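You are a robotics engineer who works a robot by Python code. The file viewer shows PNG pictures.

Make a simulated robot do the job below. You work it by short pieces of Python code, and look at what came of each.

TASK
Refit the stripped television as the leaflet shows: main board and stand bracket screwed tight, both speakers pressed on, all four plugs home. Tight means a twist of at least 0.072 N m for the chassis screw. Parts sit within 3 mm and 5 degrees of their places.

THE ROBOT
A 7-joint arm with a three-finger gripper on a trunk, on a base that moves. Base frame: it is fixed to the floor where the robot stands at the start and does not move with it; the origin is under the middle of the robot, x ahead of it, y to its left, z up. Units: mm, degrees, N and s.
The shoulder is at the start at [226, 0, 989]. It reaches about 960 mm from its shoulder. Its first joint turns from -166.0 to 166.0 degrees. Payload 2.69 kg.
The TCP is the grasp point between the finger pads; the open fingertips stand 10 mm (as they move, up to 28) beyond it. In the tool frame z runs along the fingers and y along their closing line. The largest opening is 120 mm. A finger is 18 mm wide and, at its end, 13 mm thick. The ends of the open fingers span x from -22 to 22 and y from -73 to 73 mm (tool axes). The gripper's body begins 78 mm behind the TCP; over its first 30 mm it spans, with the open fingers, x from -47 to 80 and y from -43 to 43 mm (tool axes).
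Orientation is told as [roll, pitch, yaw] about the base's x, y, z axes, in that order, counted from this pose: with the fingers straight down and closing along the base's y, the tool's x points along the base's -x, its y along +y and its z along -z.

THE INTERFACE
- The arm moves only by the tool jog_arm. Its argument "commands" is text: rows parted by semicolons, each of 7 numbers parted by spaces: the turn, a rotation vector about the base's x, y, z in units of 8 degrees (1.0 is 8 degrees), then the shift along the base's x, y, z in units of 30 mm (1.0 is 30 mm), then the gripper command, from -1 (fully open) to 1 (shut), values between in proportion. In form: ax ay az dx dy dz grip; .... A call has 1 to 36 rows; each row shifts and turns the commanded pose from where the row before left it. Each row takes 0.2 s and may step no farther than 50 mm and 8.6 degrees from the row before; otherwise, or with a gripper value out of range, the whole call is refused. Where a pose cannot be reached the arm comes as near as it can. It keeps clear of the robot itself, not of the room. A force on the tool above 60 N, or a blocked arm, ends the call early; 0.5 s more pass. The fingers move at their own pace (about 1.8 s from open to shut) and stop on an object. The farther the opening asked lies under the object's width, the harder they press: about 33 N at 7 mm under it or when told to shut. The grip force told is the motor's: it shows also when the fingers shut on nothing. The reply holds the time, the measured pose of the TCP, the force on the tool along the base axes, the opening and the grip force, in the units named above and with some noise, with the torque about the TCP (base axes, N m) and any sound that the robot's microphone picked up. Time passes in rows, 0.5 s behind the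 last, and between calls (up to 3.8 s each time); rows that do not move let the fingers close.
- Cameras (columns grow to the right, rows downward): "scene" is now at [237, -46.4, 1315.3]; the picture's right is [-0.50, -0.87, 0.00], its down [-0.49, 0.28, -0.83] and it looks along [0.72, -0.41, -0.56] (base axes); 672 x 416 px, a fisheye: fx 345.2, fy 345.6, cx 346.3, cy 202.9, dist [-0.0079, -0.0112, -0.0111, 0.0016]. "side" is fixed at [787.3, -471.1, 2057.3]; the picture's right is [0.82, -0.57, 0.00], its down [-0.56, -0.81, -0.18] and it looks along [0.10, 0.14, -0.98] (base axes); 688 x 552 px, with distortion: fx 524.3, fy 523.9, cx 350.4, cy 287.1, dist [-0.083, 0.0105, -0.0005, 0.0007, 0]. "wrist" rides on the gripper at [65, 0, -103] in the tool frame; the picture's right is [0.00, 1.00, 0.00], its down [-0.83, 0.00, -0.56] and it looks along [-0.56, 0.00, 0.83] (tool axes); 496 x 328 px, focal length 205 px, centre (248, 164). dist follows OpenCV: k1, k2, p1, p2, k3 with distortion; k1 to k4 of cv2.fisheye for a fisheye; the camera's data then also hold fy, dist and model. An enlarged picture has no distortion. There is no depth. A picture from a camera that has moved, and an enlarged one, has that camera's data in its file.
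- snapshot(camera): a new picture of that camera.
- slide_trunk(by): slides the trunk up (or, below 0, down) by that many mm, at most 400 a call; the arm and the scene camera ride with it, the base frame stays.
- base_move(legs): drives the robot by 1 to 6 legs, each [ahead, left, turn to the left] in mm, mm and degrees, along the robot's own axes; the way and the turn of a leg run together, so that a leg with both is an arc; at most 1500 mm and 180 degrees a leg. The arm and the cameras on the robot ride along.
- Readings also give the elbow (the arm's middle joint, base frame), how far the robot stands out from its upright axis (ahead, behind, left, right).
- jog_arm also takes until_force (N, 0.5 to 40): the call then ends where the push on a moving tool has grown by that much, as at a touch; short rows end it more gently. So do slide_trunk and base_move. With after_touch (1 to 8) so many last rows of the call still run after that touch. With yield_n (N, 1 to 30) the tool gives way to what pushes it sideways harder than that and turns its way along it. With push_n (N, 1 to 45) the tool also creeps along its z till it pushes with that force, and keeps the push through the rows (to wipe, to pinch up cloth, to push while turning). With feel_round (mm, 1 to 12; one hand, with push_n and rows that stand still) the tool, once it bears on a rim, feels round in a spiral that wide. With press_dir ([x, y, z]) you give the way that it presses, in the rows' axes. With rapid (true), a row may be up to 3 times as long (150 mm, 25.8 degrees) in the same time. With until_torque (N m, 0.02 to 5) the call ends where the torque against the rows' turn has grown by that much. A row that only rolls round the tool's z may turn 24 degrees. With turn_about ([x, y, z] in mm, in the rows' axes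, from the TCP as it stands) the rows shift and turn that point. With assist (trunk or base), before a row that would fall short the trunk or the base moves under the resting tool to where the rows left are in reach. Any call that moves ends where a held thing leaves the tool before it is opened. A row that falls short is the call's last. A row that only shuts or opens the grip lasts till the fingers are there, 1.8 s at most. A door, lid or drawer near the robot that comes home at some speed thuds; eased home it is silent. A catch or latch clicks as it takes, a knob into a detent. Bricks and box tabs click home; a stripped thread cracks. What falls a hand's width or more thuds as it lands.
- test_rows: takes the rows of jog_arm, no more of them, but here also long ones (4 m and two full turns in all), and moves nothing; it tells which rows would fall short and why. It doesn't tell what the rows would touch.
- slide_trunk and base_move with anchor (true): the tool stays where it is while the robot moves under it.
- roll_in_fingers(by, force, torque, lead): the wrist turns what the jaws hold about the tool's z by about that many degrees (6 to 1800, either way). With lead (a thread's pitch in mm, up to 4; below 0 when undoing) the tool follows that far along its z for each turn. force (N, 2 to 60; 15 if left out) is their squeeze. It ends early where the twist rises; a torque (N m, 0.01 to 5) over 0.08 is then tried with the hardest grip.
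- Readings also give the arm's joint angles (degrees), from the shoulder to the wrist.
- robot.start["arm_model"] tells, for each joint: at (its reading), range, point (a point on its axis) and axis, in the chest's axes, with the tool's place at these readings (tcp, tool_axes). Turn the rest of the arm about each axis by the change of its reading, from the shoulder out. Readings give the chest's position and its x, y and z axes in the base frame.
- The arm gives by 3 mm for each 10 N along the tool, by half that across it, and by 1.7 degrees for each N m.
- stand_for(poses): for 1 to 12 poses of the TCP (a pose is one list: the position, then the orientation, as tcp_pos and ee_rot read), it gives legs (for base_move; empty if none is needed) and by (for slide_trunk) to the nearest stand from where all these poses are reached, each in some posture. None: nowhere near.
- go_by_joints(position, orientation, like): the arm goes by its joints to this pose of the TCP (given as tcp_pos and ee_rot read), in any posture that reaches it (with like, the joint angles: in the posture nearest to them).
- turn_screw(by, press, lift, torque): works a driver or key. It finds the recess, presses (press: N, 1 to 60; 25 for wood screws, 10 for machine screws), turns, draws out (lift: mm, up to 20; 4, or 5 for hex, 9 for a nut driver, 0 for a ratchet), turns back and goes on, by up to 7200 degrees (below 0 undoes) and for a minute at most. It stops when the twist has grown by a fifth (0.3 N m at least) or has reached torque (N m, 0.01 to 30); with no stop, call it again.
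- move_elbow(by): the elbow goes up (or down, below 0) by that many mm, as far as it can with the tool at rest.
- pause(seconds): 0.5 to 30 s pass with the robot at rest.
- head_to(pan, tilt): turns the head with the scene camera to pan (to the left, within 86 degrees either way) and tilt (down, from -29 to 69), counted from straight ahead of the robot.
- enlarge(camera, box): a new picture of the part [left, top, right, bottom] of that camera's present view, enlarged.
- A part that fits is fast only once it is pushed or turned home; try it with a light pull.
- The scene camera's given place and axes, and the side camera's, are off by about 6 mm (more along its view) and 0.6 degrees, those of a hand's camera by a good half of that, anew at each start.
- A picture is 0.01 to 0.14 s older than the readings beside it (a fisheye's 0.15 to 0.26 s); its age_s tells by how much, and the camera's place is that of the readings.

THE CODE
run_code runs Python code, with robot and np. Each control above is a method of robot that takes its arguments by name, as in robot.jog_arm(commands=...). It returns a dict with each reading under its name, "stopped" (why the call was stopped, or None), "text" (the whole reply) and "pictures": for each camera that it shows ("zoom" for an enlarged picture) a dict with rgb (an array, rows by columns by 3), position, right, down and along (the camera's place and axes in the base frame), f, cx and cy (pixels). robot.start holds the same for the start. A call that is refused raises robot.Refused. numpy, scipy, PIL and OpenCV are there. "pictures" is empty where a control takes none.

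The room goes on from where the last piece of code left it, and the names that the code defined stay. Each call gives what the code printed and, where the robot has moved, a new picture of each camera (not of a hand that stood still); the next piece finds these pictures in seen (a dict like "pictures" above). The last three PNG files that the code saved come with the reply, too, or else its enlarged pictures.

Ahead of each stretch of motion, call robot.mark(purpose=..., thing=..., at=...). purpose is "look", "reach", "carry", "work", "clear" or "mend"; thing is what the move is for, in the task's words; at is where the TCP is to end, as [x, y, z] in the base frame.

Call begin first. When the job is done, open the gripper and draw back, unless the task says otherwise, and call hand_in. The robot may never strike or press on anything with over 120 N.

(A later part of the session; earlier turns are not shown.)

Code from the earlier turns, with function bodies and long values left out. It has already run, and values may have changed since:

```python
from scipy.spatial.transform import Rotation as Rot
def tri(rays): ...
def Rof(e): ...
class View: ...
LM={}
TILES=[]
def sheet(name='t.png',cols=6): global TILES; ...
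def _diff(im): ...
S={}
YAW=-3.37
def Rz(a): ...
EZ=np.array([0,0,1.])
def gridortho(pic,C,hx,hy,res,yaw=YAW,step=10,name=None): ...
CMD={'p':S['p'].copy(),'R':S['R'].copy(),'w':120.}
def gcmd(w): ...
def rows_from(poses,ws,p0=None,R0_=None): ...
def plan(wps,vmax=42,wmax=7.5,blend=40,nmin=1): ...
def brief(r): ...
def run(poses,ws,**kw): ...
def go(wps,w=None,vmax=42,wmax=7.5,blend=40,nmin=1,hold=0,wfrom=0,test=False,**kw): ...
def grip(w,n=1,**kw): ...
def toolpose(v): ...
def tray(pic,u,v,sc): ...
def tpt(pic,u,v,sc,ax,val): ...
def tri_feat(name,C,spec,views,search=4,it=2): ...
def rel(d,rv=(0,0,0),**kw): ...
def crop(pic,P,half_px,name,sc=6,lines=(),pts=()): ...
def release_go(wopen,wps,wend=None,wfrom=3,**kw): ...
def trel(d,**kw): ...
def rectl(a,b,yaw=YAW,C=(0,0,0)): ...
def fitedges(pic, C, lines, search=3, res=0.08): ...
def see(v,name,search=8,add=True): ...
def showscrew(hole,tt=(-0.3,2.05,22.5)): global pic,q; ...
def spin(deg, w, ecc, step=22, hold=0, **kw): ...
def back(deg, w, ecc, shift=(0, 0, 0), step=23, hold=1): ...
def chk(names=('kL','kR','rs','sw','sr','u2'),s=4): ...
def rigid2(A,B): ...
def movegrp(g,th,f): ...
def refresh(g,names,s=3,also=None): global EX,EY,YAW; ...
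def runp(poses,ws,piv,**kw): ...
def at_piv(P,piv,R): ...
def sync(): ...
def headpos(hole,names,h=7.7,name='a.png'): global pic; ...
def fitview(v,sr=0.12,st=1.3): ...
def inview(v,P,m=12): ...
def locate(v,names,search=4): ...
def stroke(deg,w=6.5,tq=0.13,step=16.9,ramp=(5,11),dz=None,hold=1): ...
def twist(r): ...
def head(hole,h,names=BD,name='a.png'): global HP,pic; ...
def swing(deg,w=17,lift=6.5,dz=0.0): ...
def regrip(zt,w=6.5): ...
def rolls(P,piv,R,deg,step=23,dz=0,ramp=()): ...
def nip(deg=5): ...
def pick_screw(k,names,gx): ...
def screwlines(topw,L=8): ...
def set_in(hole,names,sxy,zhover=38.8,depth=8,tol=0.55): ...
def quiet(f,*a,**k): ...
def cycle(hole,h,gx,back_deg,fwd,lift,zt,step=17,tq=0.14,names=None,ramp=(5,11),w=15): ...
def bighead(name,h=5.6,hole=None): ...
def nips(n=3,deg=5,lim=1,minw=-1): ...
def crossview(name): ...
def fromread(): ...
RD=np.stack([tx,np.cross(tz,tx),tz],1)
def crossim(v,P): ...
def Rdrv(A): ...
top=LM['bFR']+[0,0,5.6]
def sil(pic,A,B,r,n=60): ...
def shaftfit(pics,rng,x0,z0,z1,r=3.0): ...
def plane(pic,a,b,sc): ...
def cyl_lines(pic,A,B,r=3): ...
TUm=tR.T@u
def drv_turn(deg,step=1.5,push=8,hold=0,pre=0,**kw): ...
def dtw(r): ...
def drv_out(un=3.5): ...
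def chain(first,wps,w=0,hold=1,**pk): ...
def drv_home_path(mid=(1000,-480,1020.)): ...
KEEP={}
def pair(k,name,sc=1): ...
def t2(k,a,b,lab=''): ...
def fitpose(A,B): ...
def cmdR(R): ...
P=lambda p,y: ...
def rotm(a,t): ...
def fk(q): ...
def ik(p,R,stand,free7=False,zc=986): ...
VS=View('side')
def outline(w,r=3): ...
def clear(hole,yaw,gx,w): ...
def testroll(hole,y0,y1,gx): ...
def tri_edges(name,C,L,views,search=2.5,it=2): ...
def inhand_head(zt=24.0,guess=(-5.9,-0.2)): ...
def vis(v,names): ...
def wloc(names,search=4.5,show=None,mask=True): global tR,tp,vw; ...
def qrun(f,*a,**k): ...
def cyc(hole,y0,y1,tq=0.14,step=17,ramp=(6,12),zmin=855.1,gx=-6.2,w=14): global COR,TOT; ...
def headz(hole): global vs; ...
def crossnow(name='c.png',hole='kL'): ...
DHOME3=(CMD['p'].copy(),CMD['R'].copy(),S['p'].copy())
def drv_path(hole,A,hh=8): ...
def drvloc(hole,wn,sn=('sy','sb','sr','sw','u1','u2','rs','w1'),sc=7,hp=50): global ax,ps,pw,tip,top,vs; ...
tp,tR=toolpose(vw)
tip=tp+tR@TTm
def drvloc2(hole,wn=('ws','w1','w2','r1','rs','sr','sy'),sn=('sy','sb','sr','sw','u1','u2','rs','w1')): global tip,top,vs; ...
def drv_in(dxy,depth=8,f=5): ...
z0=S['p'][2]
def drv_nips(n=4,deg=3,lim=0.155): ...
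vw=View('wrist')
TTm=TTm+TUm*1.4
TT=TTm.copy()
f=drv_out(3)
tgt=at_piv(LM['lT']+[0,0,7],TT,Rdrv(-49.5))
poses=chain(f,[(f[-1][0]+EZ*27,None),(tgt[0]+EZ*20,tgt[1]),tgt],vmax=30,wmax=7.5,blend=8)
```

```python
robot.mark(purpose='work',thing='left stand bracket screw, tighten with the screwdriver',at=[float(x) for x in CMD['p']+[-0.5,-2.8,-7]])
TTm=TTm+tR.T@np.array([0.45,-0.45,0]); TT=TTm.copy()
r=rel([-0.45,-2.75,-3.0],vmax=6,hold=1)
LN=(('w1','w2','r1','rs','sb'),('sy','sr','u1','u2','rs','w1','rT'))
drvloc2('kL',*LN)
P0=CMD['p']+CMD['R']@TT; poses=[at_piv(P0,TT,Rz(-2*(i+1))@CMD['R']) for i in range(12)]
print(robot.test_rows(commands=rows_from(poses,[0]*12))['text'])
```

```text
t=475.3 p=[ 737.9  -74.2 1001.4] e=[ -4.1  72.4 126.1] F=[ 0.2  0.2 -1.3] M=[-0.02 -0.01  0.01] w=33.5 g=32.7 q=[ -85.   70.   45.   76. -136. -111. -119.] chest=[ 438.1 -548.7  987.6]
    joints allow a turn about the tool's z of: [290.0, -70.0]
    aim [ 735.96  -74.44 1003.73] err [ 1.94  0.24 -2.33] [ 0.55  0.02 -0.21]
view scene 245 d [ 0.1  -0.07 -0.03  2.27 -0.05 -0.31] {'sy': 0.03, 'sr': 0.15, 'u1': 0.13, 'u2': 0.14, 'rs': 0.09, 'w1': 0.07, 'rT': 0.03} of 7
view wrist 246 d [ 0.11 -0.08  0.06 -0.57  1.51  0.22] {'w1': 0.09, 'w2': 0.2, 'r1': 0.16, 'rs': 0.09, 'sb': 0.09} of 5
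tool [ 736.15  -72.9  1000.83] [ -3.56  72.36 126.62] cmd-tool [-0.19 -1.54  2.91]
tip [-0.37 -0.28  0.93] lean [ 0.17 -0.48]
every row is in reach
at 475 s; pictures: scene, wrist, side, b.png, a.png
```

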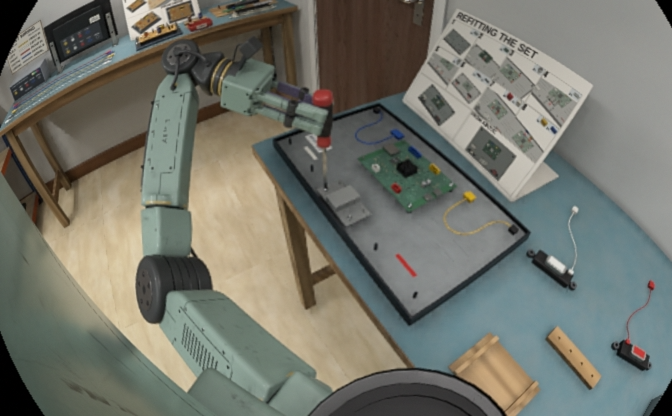

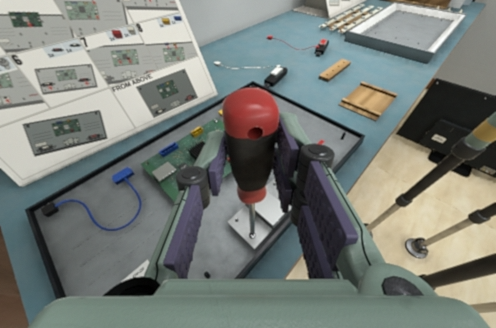

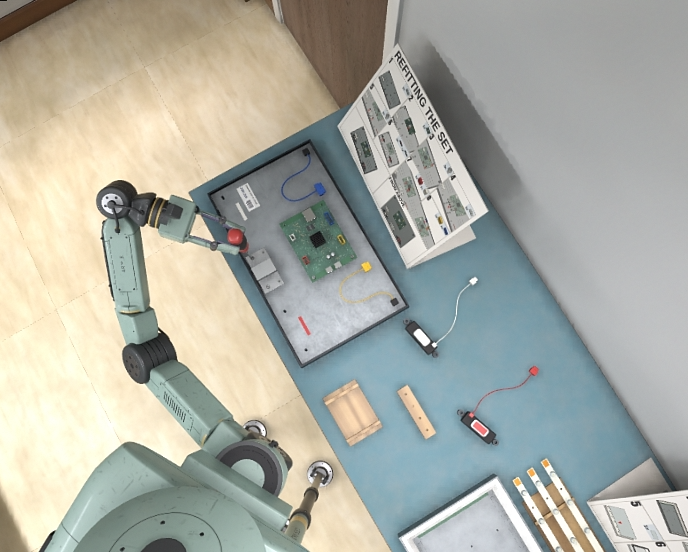

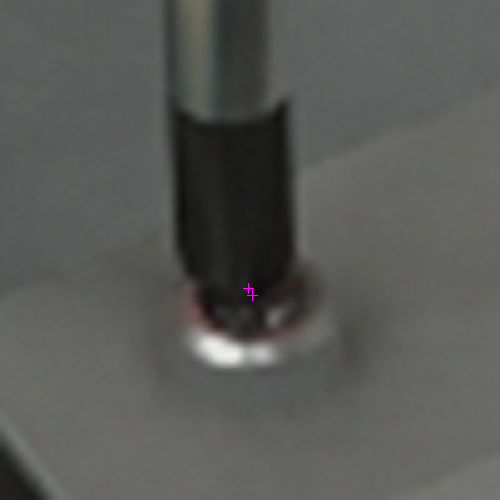

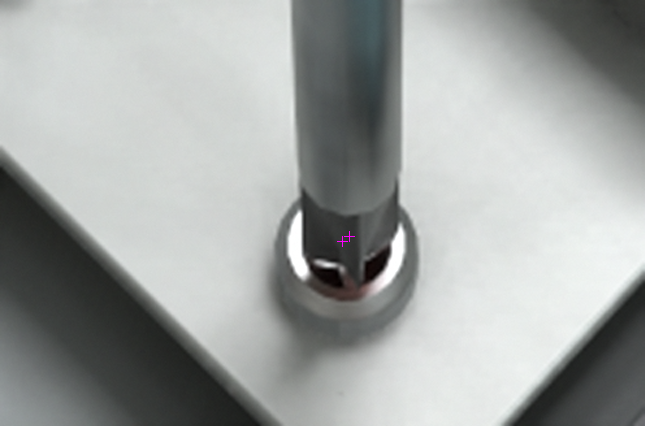

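```python
z0=S['p'][2]
r=drv_in([0.6,0.0],depth=7)
print('sank',z0-S['p'][2]); drvloc2('kL',*LN)
if tip[2]-top[2]<-0.7:
    r=drv_turn(6,1.5,pre=2)
    if dtw(r)<0.155: drv_nips(4)
    drvloc2('kL',*LN)
```

```text
t=477.0 p=[737.8 -76.  998.6] e=[ -4.5  72.4 125.7] F=[0.  0.  1.5] M=[ 0.05 -0.01  0.03] w=33.5 g=33.0 q=[ -85.   70.   45.   76. -136. -111. -119.] chest=[ 438.  -548.8  987.5]
    joints allow a turn about the tool's z of: [290.0, -70.0] | stopped in row 6: the force on the tool changed by as much as was asked; the commanded pose now lies on the row's line, as far along as the tool got
    aim [736.56 -74.44 997.43] err [ 1.24 -1.56  1.17] [ 0.62 -0.08 -0.22]
twist 0.03
sank 2.7999999999999545
view scene 247 d [ 0.08 -0.08 -0.03  2.12  0.14 -0.48] {'sy': 0.04, 'sr': 0.14, 'u1': 0.14, 'u2': 0.16, 'rs': 0.08, 'w1': 0.08, 'rT': 0.04} of 7
view wrist 248 d [ 0.23 -0.03  0.02 -1.86  0.64  0.58] {'w1': 0.11, 'w2': 0.07, 'rs': 0.08, 'sb': 0.07} of 5
tool [736.56 -73.97 999.02] [ -3.94  72.3  126.27] cmd-tool [ 1.24 -2.03 -0.42]
tip [ 0.2  -0.99 -0.9 ] lean [ 0.12 -0.6 ]
t=478.5 p=[739.5 -73.1 999.2] e=[ -3.1  72.4 121.3] F=[0.3 0.  5.4] M=[-0.15 -0.02  0.14] w=33.5 g=33.1 q=[ -81.   72.   46.   70. -138. -116. -116.] chest=[ 437.9 -549.   987.6]
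    joints allow a turn about the tool's z of: [280.0, -70.0]
   A -55.4 twist 0.135
t=479.6 p=[739.9 -72.7 999.1] e=[ -3.5  72.5 117.6] F=[-0.7  0.7  7.7] M=[-0.17  0.08  0.18] w=33.5 g=32.5 q=[ -82.   76.   53.   68. -143. -116. -111.] chest=[ 437.3 -548.6  987.2]
    joints allow a turn about the tool's z of: [280.0, -80.0]
   A -58.7 twist 0.185
view scene 249 d [ 0.08 -0.07 -0.02  2.48  0.26 -0.71] {'sy': 0.04, 'sr': 0.14, 'u1': 0.14, 'u2': 0.13, 'rs': 0.08, 'w1': 0.07, 'rT': 0.02} of 7
view wrist 250 d [ 0.09  0.06 -0.03 -0.17  1.96 -0.37] {'w1': 0.02, 'rs': 0.01, 'sb': 0.02} of 5
tool [740.04 -71.28 998.54] [ -2.8   72.53 118.31] cmd-tool [-0.14 -1.42  0.56]
tip [ 0.61 -1.18 -1.3 ] lean [ 0.22 -0.25]
at 480 s; pictures: scene, wrist, side, b.png, a.png
```

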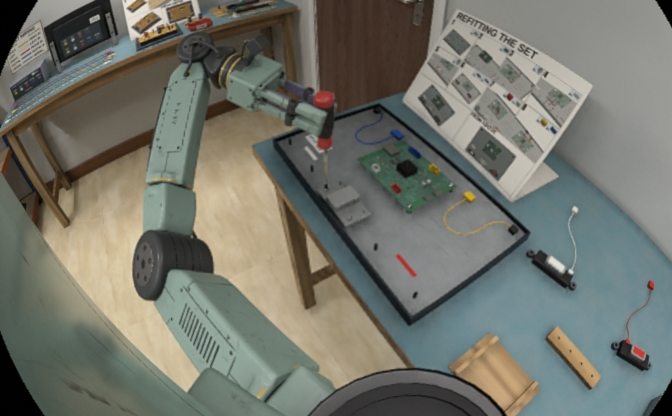

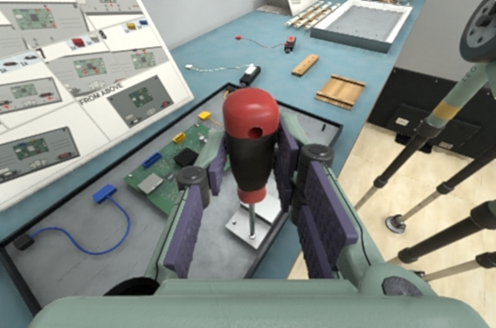

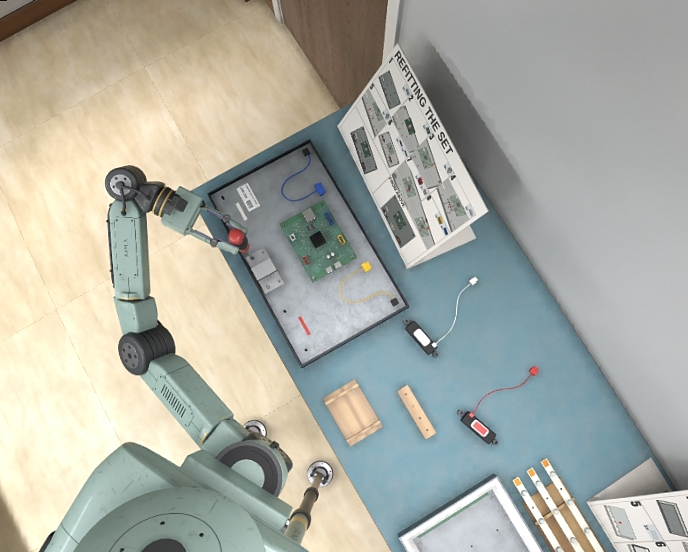

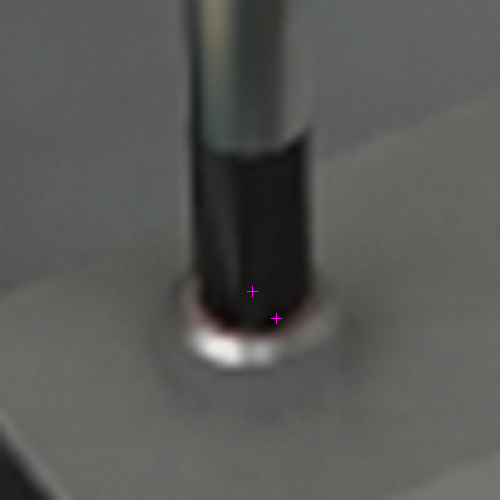

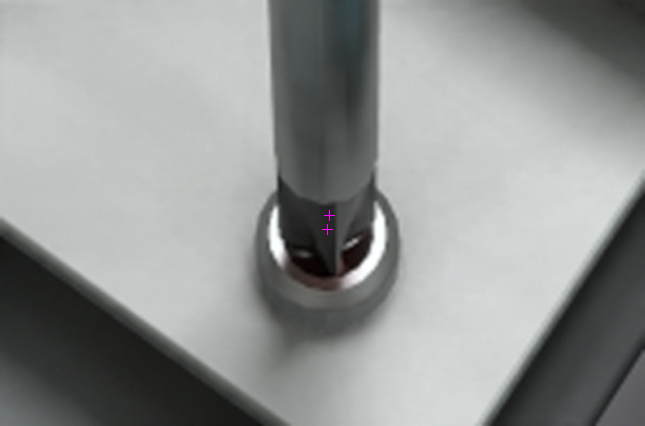

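```python
f=drv_out(3); Rm=Rot.from_rotvec(Rot.from_matrix(RD@f[-1][1].T).as_rotvec()*0.62).as_matrix()@f[-1][1]
ph=DHOME3[0]
poses=chain(f,[(f[-1][0]+EZ*50,Rz(6)@f[-1][1]),(np.array([985,-480,1025.]),Rm),(ph+[-16,0,70],RD),(ph+[0,0,12],RD)],hold=0,vmax=42,wmax=7.5,blend=40)
for p,R in poses[::2]: print(p.round(0),(p+R@TT).round(0),(p-R[:,2]*235).round(0))
tx=robot.test_rows(commands=rows_from(poses,[0]*len(poses)))['text']; print(len(poses),tx)
tips=np.array([p+R@TT for p,R in poses]); ok=not np.any((tips[:,0]>1030)&(tips[:,1]>-365))
if tx.startswith('every') and ok:
    robot.mark(purpose='carry',thing='screwdriver back to its place on the table',at=[float(x) for x in ph])
    r=run(poses,[0]*len(poses))
    dz=S['p'][2]-834.0; p0=CMD['p'].copy(); n=max(2,int(np.ceil(dz/2.5)))
    dxy=DHOME3[2][:2]-S['p'][:2]
    poses=[(p0+np.r_[dxy*min(1,(i+1)/2),-dz*(i+1)/n],CMD['R']) for i in range(n)]
    r=run(poses,[0]*n,until_force=3)
```

```text
[739. -73. 999.] [750. -90. 830.] [ 617.  115. 1070.]
[ 739.  -73. 1015.] [751. -90. 845.] [ 607.  108. 1085.]
[ 763. -113. 1048.] [ 772. -113.  877.] [ 629.   58. 1137.]
[ 806. -184. 1043.] [ 810. -157.  875.] [ 690.  -18. 1164.]
[ 848. -254. 1039.] [ 850. -201.  877.] [ 752. -101. 1190.]
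[ 891. -325. 1035.] [ 894. -246.  883.] [ 814. -191. 1212.]
[ 934. -395. 1030.] [ 940. -293.  893.] [ 874. -286. 1230.]
[ 977. -465. 1025.] [ 989. -342.  906.] [ 934. -385. 1241.]
[1037. -513.  996.] [1056. -373.  899.] [1005. -468. 1224.]
[1100. -552.  960.] [1128. -400.  888.] [1077. -545. 1194.]
[1163. -592.  925.] [1202. -433.  878.] [1145. -623. 1157.]
[1209. -616.  877.] [1254. -455.  845.] [1193. -669. 1105.]
[1217. -616.  846.] [1263. -455.  814.] [1201. -669. 1074.]
25 every row is in reach
t=485.1 p=[1217.5 -613.9  844.8] e=[ -0.1 -13.7  72.8] F=[ 0.2  0.2 -0.3] M=[-0.11  0.05  0.  ] w=33.5 g=33.0 q=[  18.  102.  101.   42.  -93.  -95. -106.] chest=[ 438. -548.  988.]
    joints allow a turn about the tool's z of: [270.0, -60.0]
    aim [1217.27 -616.27  845.63] err [ 0.23  2.37 -0.83] [-0.01 -0.1  -0.32]
t=486.5 p=[1216.9 -620.   834.9] e=[ -0.1 -13.7  72.8] F=[ 0.1 -0.6  2.3] M=[-0.03  0.04  0.  ] w=33.5 g=33.0 q=[  18.  101.  101.   43.  -92.  -95. -107.] chest=[ 437.9 -548.   988. ]
    joints allow a turn about the tool's z of: [270.0, -60.0]
    aim [1216.67 -619.77  834.83] err [ 0.23 -0.23  0.07] [-0.01 -0.1  -0.32]
at 487 s; pictures: scene, wrist, side
```

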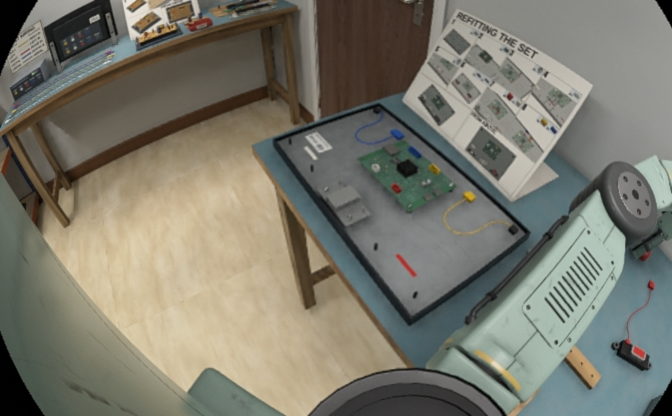

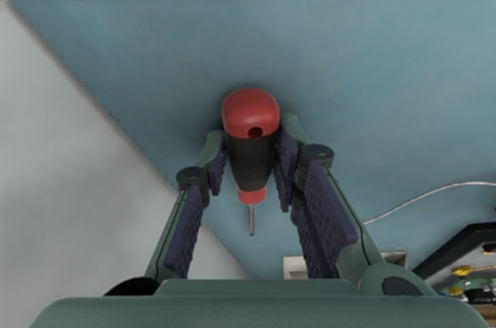

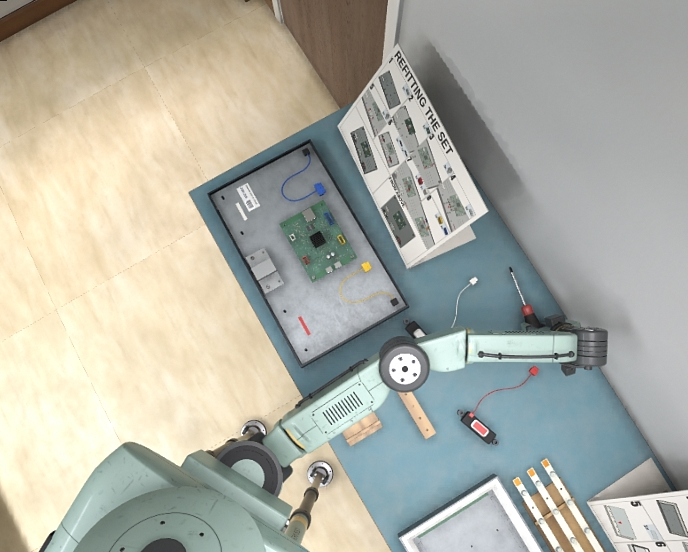

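```python
A_,B_=KEEP['postsR']; print('rim',B_.onz(905-672,250,825),B_.onz(888-672,250,825),LM['pr1'],LM['pr2'])
robot.mark(purpose='clear',thing='screwdriver',at=[float(x) for x in CMD['p']])
grip(54)
def spk(a,b):
    d=LM[a]-LM[b]; return (LM[a]+LM[b])/2,np.degrees(np.arctan2(d[1],d[0]))
WC,WY=spk('w1','w2'); print(WC,WY); Rw=Rof([0,0,WY]); pg=np.r_[WC[:2],843.6]
robot.mark(purpose='reach',thing='white speaker',at=[float(x) for x in pg])
r=go([(CMD['p']-CMD['R'][:,2]*62,None),(pg+[0,0,48],Rw),(pg+[0,0,13],Rw)],w=38,wfrom=3,blend=30,hold=1)
wloc(['w1','w2','nT','u1','u2','sy']); sheet(); print(tR.T@(WC-tp))
vw.at(WC,75).save('a.png',2)
```

```text
rim [ 713.05 -271.08  825.  ] [ 709.18 -268.46  825.  ] [ 744.06 -240.79  830.1 ] [ 735.8  -346.38  830.1 ]
t=487.4 p=[1216.6 -619.8  832.4] e=[ -0.1 -13.7  72.8] F=[ 0.5 -0.8  0.1] M=[ 0.01 -0.02  0.  ] w=53.5 g=0.1 q=[  18.  101.  101.   43.  -92.  -95. -107.] chest=[ 438.  -547.9  987.9]
    mean force: [-0.24, 0.26, 0.92] | joints allow a turn about the tool's z of: [270.0, -60.0]
    aim [1216.67 -619.77  834.83] err [-0.07 -0.03 -2.43] [-0.01 -0.1  -0.32]
[ 979.8  -475.29  806.44] 96.46534075487301
t=489.9 p=[ 980.6 -474.9  854.6] e=[ 0.  -0.2 96.4] F=[-0.3 -0.3  0.5] M=[-0.04  0.    0.01] w=37.3 g=0.0 q=[ -36.  106.   86.  111. -107.  -88. -147.] chest=[ 438.1 -548.   987.8]
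    joints allow a turn about the tool's z of: [320.0, -30.0]
    aim [ 979.8  -475.29  856.6 ] err [ 0.8   0.39 -2.  ] [ 0.2   0.02 -0.07]
view wrist 251 d [-0.02 -0.   -0.05  0.08 -0.51 -0.13] {'w1': 0.0, 'w2': 0.0} of 2
tool [ 981.15 -475.95  854.01] [-0.07 -0.21 96.64] cmd-tool [-1.35  0.66  2.59]
[-0.64  1.33 47.58]
at 490 s; pictures: scene, wrist, side, t.png, a.png
```

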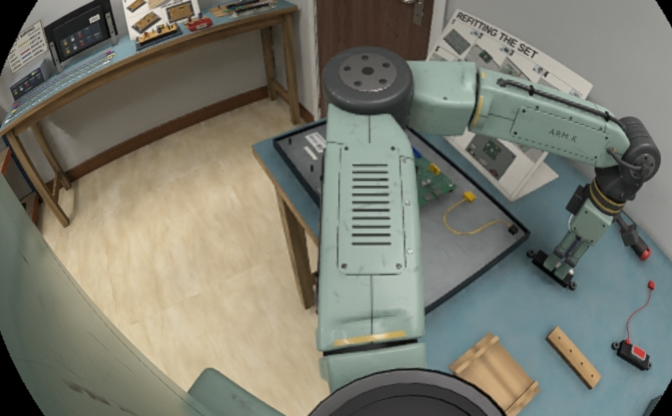

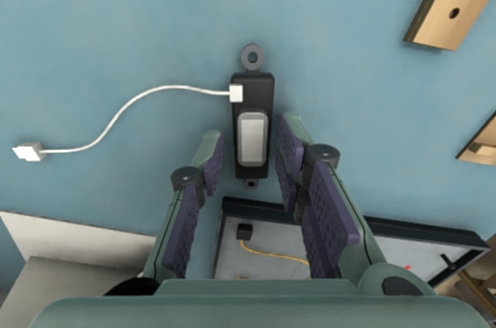

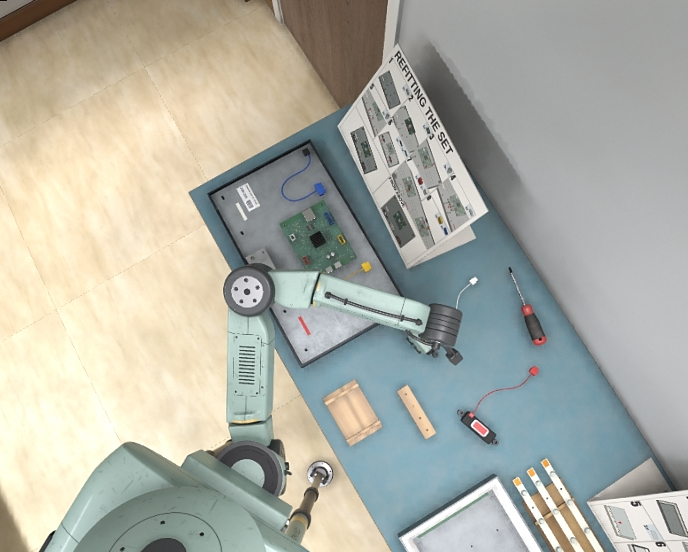

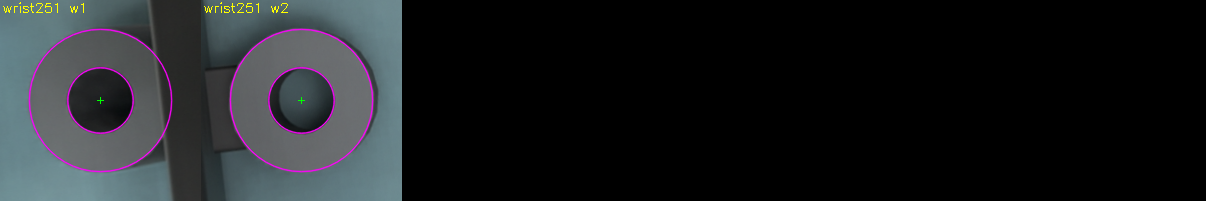

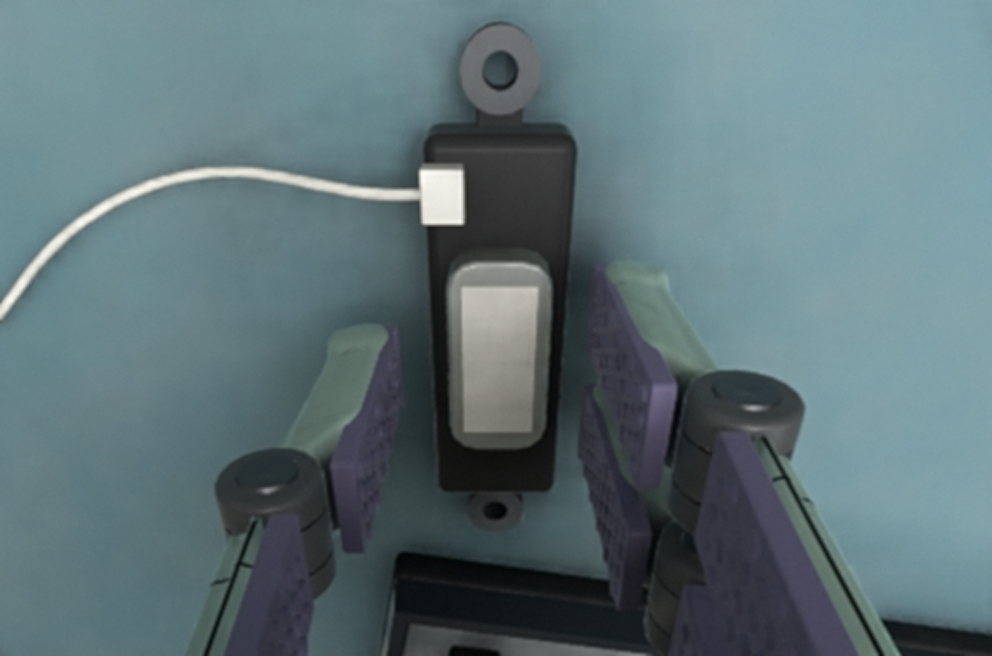

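```python
sync(); r=go([(pg,None)],vmax=10)
r=grip(0)
wloc(['w1','w2'],mask=False); TILES.clear(); ST={k:tR.T@(LM[k]-tp) for k in('w1','w2')}; print(ST)
vw.at(WC,60).save('a.png',1.6)
pic=VS.at([1090,-470,800],110); pic.save('b.png',1.6)
```

```text
t=490.8 p=[ 979.7 -476.7  843.8] e=[ 0.  -0.1 96.4] F=[-0.4 -0.7  0. ] M=[0.02 0.04 0.01] w=37.3 g=0.0 q=[ -36.  106.   86.  112. -106.  -88. -147.] chest=[ 438.  -548.   987.8]
    joints allow a turn about the tool's z of: [320.0, -30.0]
    aim [ 979.8  -475.29  843.6 ] err [-0.1  -1.41  0.2 ] [ 0.1   0.01 -0.07]
t=491.8 p=[ 979.8 -474.5  844.1] e=[ 0.  -0.1 96.4] F=[ 0.4 -0.6  0.4] M=[-0.02  0.01 -0.04] w=21.0 g=33.1 q=[ -36.  106.   86.  112. -106.  -88. -147.] chest=[ 437.9 -548.   987.8]
    mean force: [-0.31, -0.04, 0.71] | joints allow a turn about the tool's z of: [320.0, -30.0]
    aim [ 979.8  -475.29  843.6 ] err [0.   0.79 0.5 ] [ 0.1   0.01 -0.07]
view wrist 252 d [ 0.02 -0.02 -0.01  0.51  1.1  -0.16] {'w1': 0.0, 'w2': 0.01} of 2
tool [ 979.78 -475.22  843.78] [ 0.03 -0.13 96.66] cmd-tool [ 0.02 -0.07 -0.18]
{'w1': array([-52.84,  -0.21,  37.34]), 'w2': array([53.15,  0.15, 37.35])}
at 492 s; pictures: scene, wrist, side, a.png, b.png
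```

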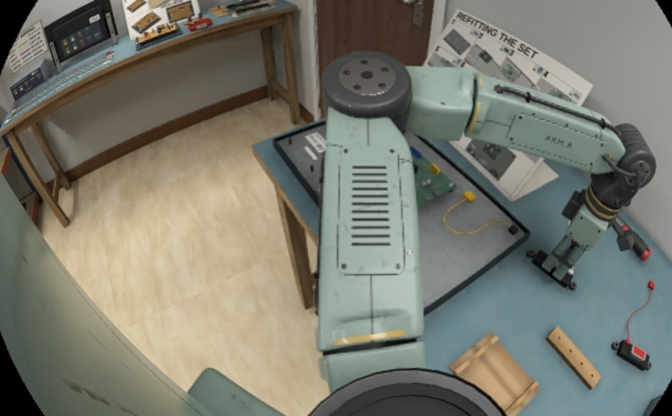

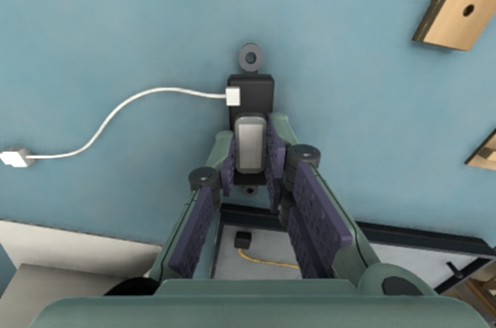

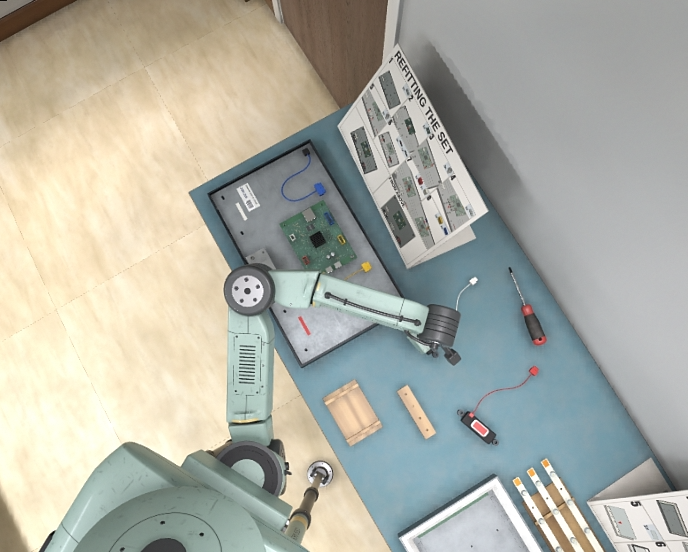

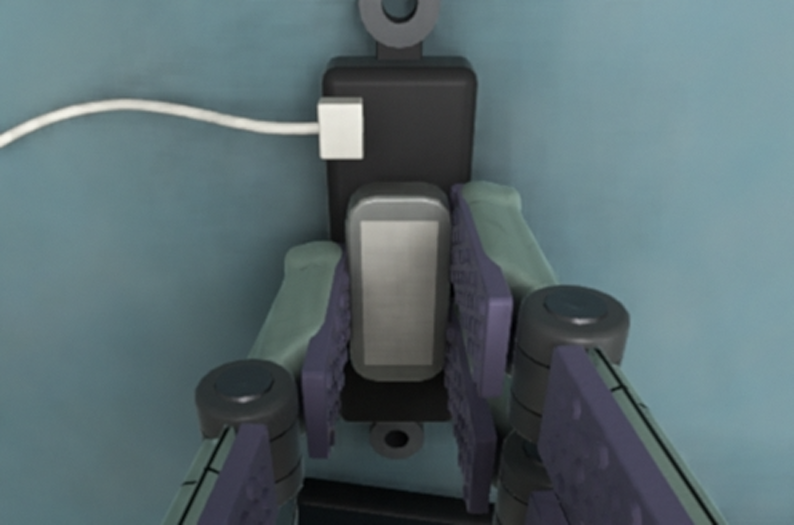

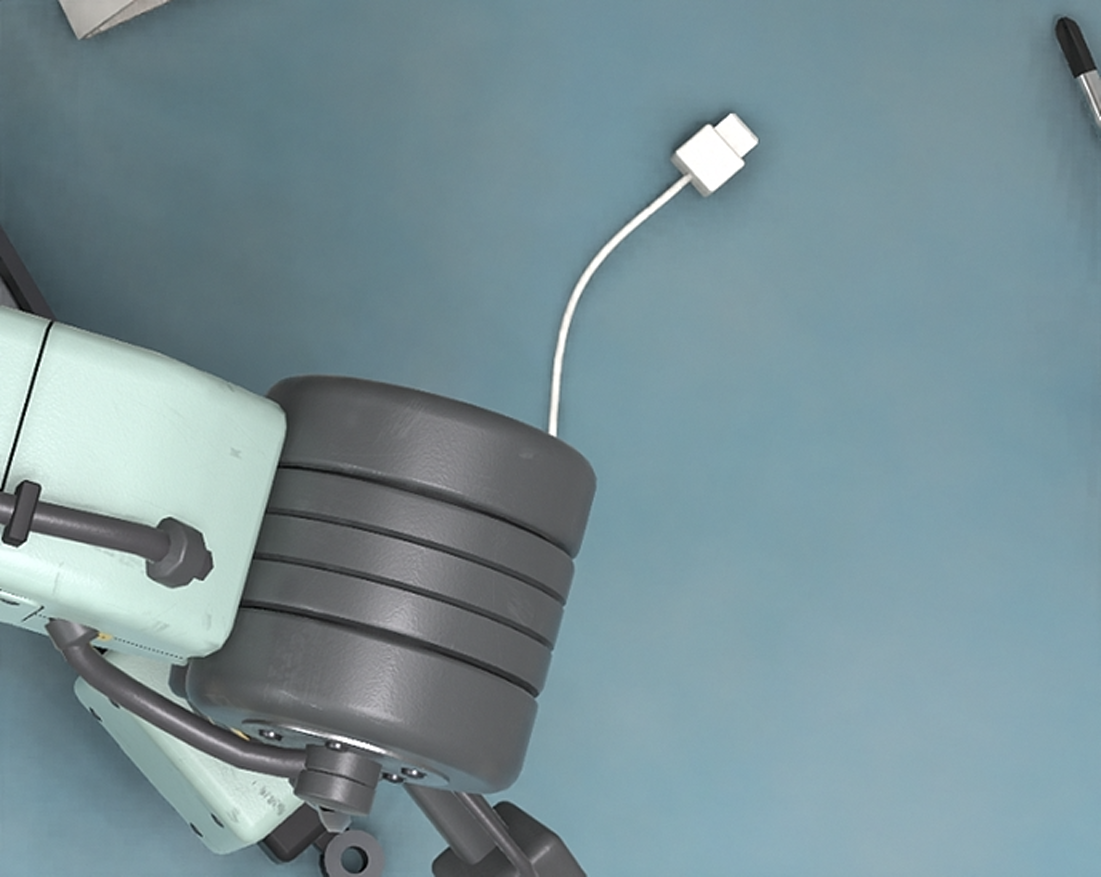

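```python
pf=vw.full(); Q=np.array([pf.onz(u,v,z) for u,v,z in[(226,97,817),(195,92,809),(165,88,801),(140,94,798.5),(118,108,798.5),(103,127,798.5),(88,145,798.5),(65,155,799.5),(30,157,801.7)]])
print(Q.round(),np.linalg.norm(np.diff(Q,axis=0),axis=1).sum())
WP=(LM['pw1']+LM['pw2'])/2; Rp=Rof([0,0,YAW+90]); print(WP,YAW)
sync()
wp=[(CMD['p']+[0,0,50],None),(np.array([930,-480,1085.]),Rp)]
full=wp+[(np.array([790,-160,1085.]),Rp),(np.r_[WP[:2],885],Rp)]
go(full,test=True,blend=30)
```

```text
[[ 999. -506.  817.]
 [1019. -505.  809.]
 [1041. -503.  801.]
 [1060. -496.  798.]
 [1078. -484.  798.]
 [1093. -467.  798.]
 [1109. -450.  798.]
 [1130. -439.  800.]
 [1157. -435.  802.]] 185.07015819678423
[765.64  35.48 830.09] -4.500863760483128
23 every row is in reach
at 492 s; pictures: scene, wrist, side
```

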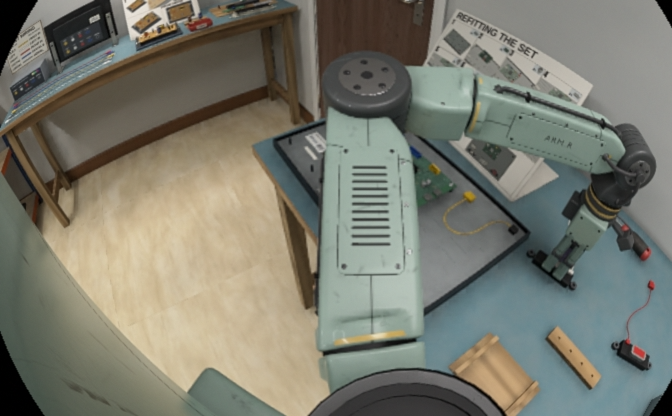

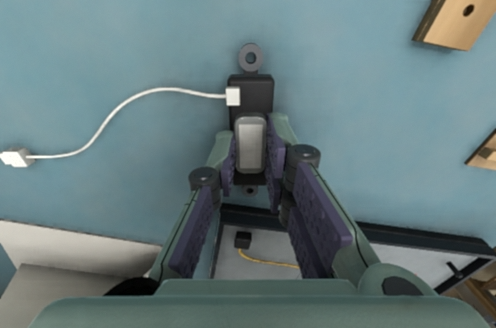

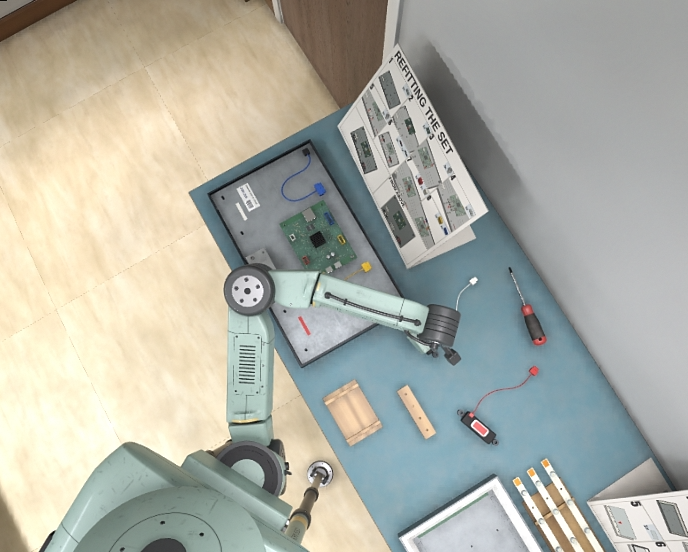

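```python
robot.mark(purpose='carry',thing='white speaker onto its posts',at=[float(WP[0]),float(WP[1]),861.])
r=go([(CMD['p']+[0,0,50],None),(np.array([935,-465,1068.]),Rp)],blend=30,vmax=36)
vs=View('scene'); vw=View('wrist')
vs.at(S['p']+[30,-30,-120],150).save('a.png',1.4)
```

```text
t=494.1 p=[ 934.7 -466.7 1067.4] e=[ 0.2 -0.3 85.3] F=[-0.5  1.  -0.9] M=[ 0.01 -0.02 -0.05] w=21.0 g=33.6 q=[ -40.  118.   63.  100. -125. -108. -133.] chest=[ 438.1 -548.   988.2]
    joints allow a turn about the tool's z of: [310.0, -40.0]
    aim [ 935. -465. 1068.] err [-0.3 -1.7 -0.6] [ 0.32  0.18 -0.2 ]
at 496 s; pictures: scene, wrist, side, a.png
```

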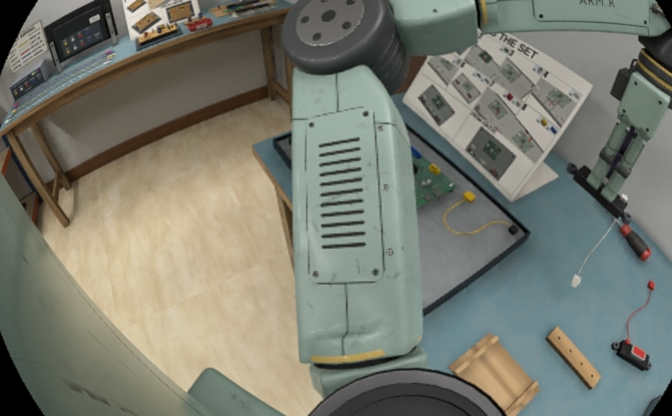

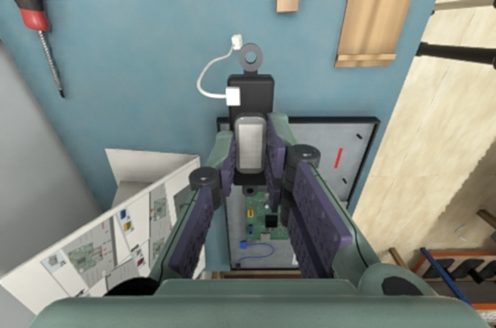

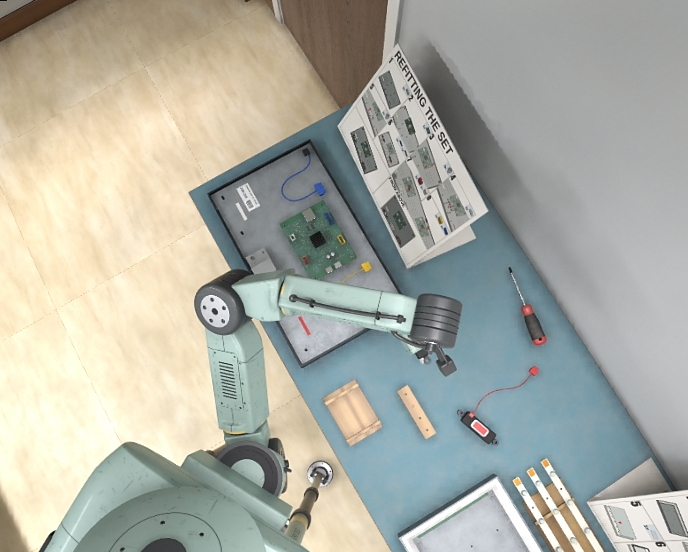

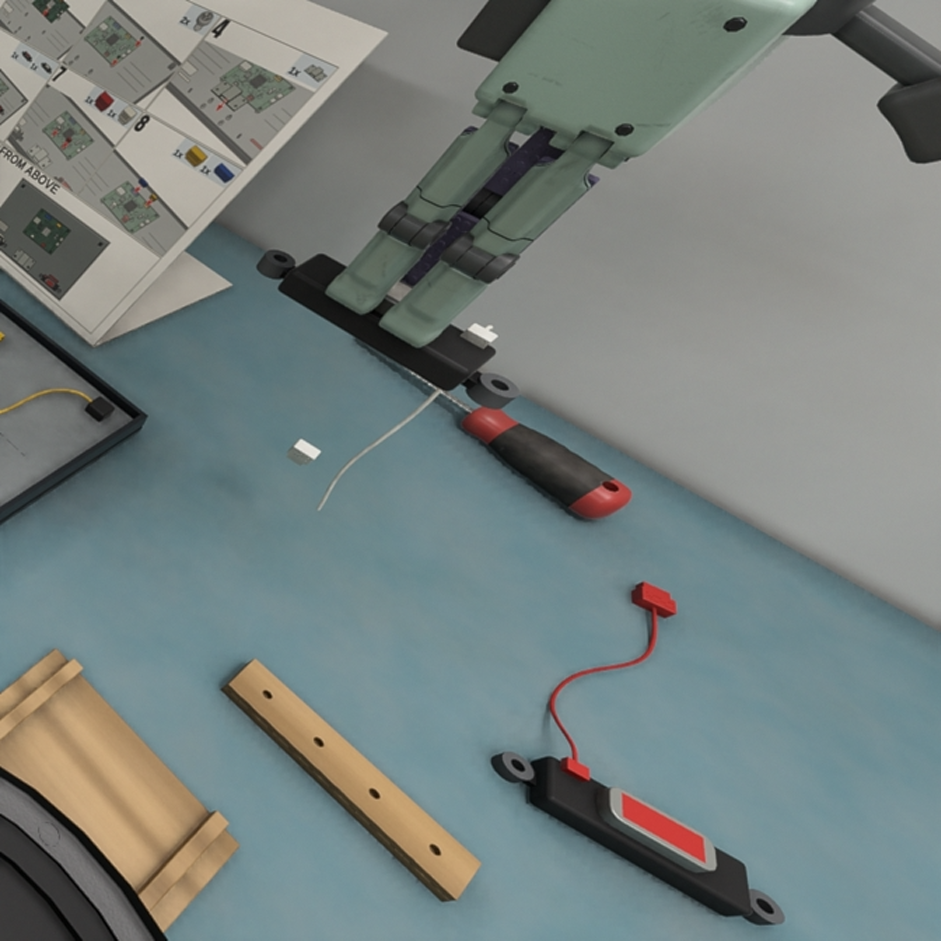

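```python
vs=View('scene'); vw=View('wrist')
a_=vs.at(S['p']+[30,-30,-130],100); a_.save('a.png',1.4)
b_=vw.box([170,15,290,115]); b_.save('b.png',2)
```

```text
at 497 s; pictures: a.png, b.png
```

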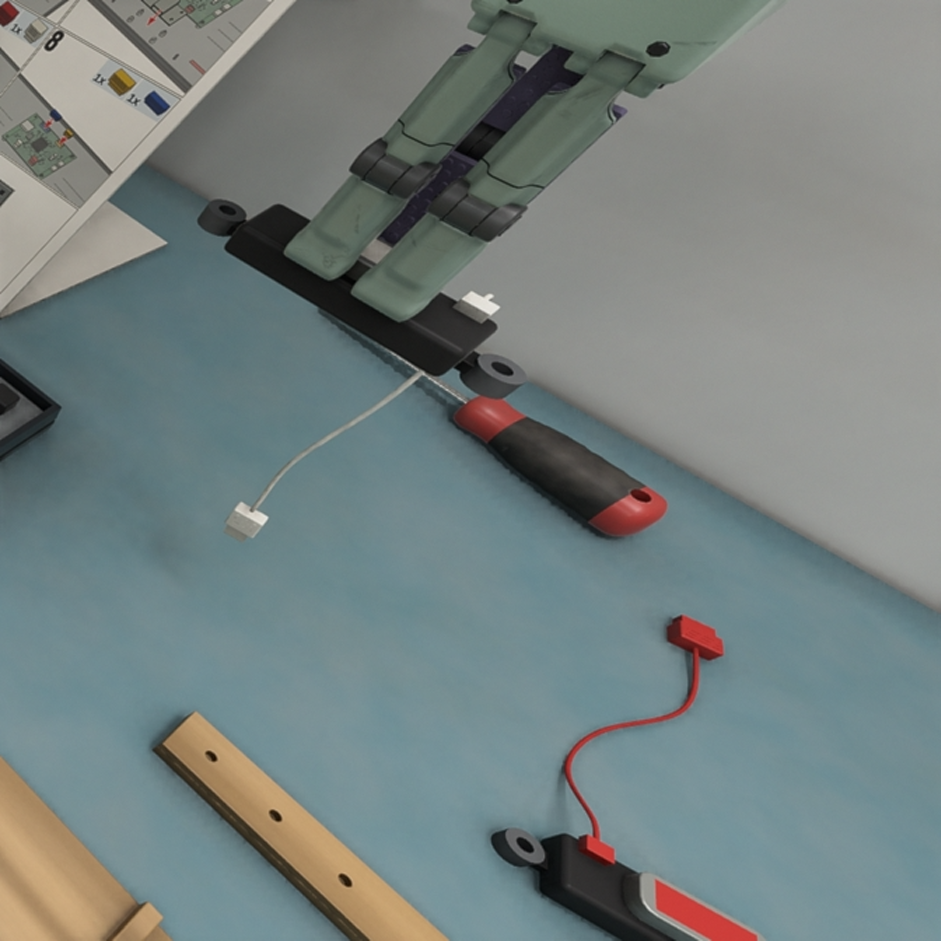

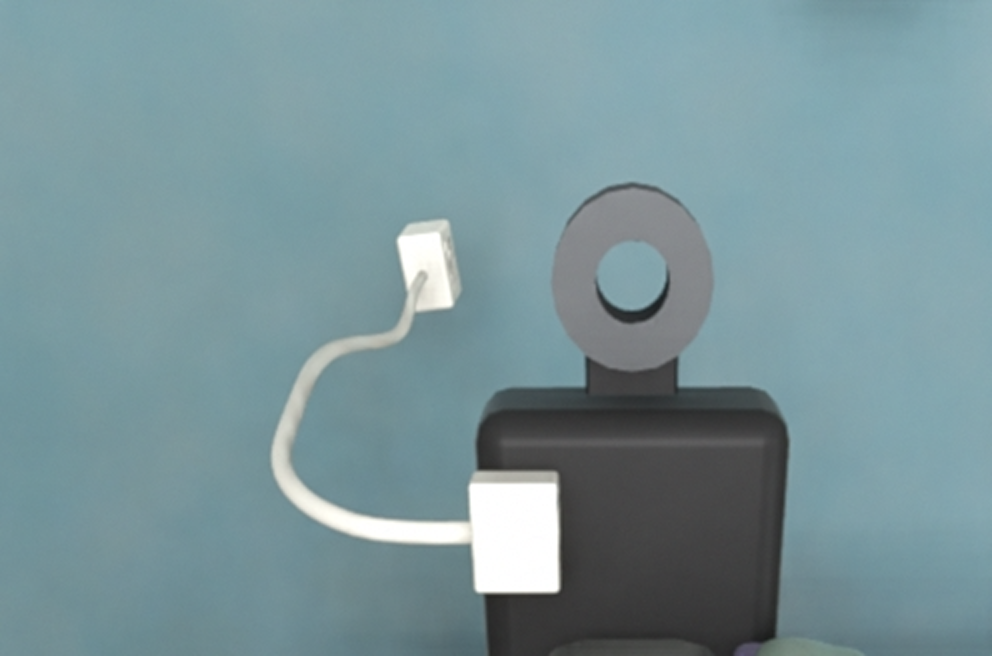

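```python
PL,e=tri([a_.ray(250,512,1.4),b_.ray(424,270,2)]); offp=PL-S['p']; print(PL,e,offp)
T=np.array([812,-200.])
p1=np.r_[T-offp[:2],1062.]; zt=814.4+20-offp[2]; print(p1,zt)
pw=np.r_[WP[:2],814.4+(843.78-797)]
wp=[(np.array([850,-320,1070.]),None),(p1,None),(p1+[0,12,zt-1062-12],None),(np.array([p1[0]+4,p1[1]+120,935.]),None),(pw+[3,-5,36],None),(pw+[0,0,21],None)]
for p,R in plan(wp,24,7.5,35): print(p.round(),end='')
go(wp,vmax=24,blend=35,test=True)
```

```text
[ 971.92 -504.41  861.16] [np.float64(0.03463132628583574), np.float64(0.034631326285949934)] [  37.22  -37.71 -206.24]
[ 774.78 -162.29 1062.  ] 1040.6374208517313
[ 931. -458. 1068.][ 922. -443. 1068.][ 910. -422. 1069.][ 898. -402. 1069.][ 886. -381. 1069.][ 874. -360. 1069.][ 862. -340. 1070.][ 850. -319. 1069.][ 839. -298. 1069.][ 829. -276. 1068.][ 819. -255. 1067.][ 809. -233. 1066.][ 798. -212. 1065.][ 788. -190. 1063.][ 779. -169. 1058.][ 775. -154. 1041.][ 775. -141. 1022.][ 776. -123. 1005.][ 776. -105.  990.][777. -87. 974.][778. -69. 958.][778. -51. 943.][777. -31. 930.][774. -10. 918.][771.  11. 907.][769.  26. 897.][767.  34. 888.][766.  35. 882.]28 every row is in reach
at 497 s; pictures: scene, wrist, side
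```

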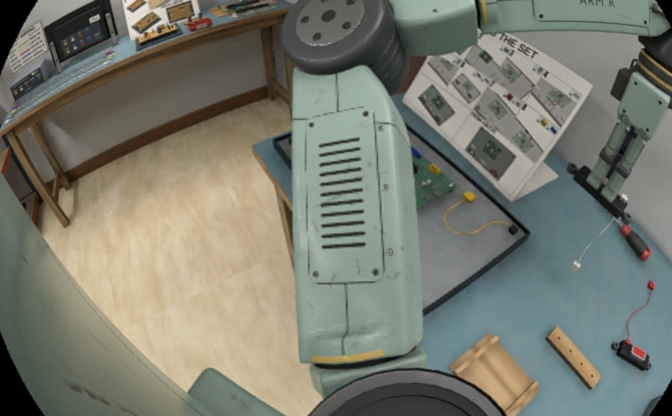

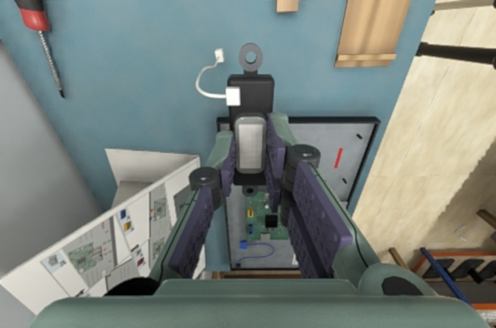

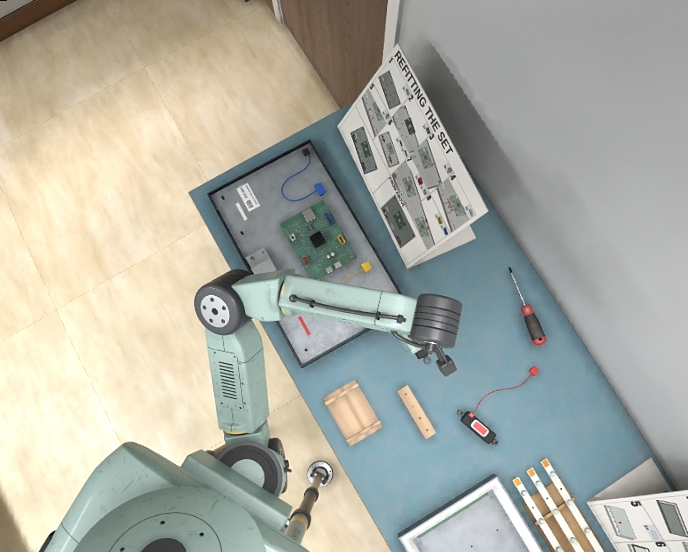

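```python
R0=Rof([0,0,0]); R1=Rof([0,0,40])
wp=[(np.array([852,-255,1062.]),R0),(np.array([850,-220,1035.]),R0),(np.array([848,-150,985.]),R0),(np.array([820,-50,930.]),R1),(pw+[5,-6,38],Rp),(pw+[0,0,22],Rp)]
ps_=plan(wp,30,8,30); tx=robot.test_rows(commands=rows_from(ps_,[0]*len(ps_)))['text']; print(len(ps_),tx)
if tx.startswith('every'):
    r=go(wp,vmax=30,wmax=8,blend=30,hold=1)
    vs=View('scene'); locate(vs,['sy','sb','sr','sw','rs','u1','u2','rT']); TILES.clear()
    wloc(['sw','sr','sb','lT','rT','ws']); sheet()
    for k,m in(('w1','pw1'),('w2','pw2')): print(k,tp+tR@ST[k]-LM[m])
    vs.at(pw-[0,0,35],70).save('a.png',1.5,pts=[tp+tR@ST[k] for k in ST]+[LM['pw1'],LM['pw2']])
    VS.at([812,-110,815],100).save('b.png',1.3)
```

```text
29 every row is in reach
t=503.6 p=[767.3  36.5 881.8] e=[ 0.1 -0.3 85.3] F=[-1.3 -0.3 -0.5] M=[ 0.   -0.04  0.03] w=21.0 g=32.7 q=[ -81.  102.   86.   78. -101.  -97.  -58.] chest=[ 438.  -548.   987.8]
    joints allow a turn about the tool's z of: [230.0, -110.0]
    aim [765.64  35.48 883.18] err [ 1.66  1.02 -1.38] [ 0.31  0.08 -0.2 ]
view scene 257 d [-0.01 -0.08 -0.02  2.1   0.85 -0.02] {'sy': 0.06, 'sb': 0.04, 'sr': 0.14, 'sw': 0.06, 'rs': 0.04, 'u1': 0.09, 'u2': 0.13, 'rT': 0.05} of 8
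Traceback (most recent call last):
  File "code169", line 8, in <module>
    wloc(['sw','sr','sb','lT','rT','ws']); sheet()
    ~~~~^^^^^^^^^^^^^^^^^^^^^^^^^^^^^^^^^
  File "code131", line 21, in wloc
    locate(vw,(list(dict.fromkeys(vis(vw,names)+keep)) if (mask and S['gripper_width']<22) else names),search); tp,tR=toolpose(vw); print('tool',tp,eof(tR),'cmd-tool',CMD['p']-tp)
    ~~~~~~^^^^^^^^^^^^^^^^^^^^^^^^^^^^^^^^^^^^^^^^^^^^^^^^^^^^^^^^^^^^^^^^^^^^^^^^^^^^^^^^^^^^^^^^^^^^^^^^^^^^
  File "code53", line 20, in locate
    fitview(v)
    ~~~~~~~^^^
  File "code53", line 13, in fitview
    v.d=best[1]; OBS[:]=[o for o in OBS if o[0] is not v]
        ~~~~^^^
TypeError: 'NoneType' object is not subscriptable
at 504 s; pictures: scene, wrist, side, 2431_zoom.png, 2432_zoom.png, 2433_zoom.png
```

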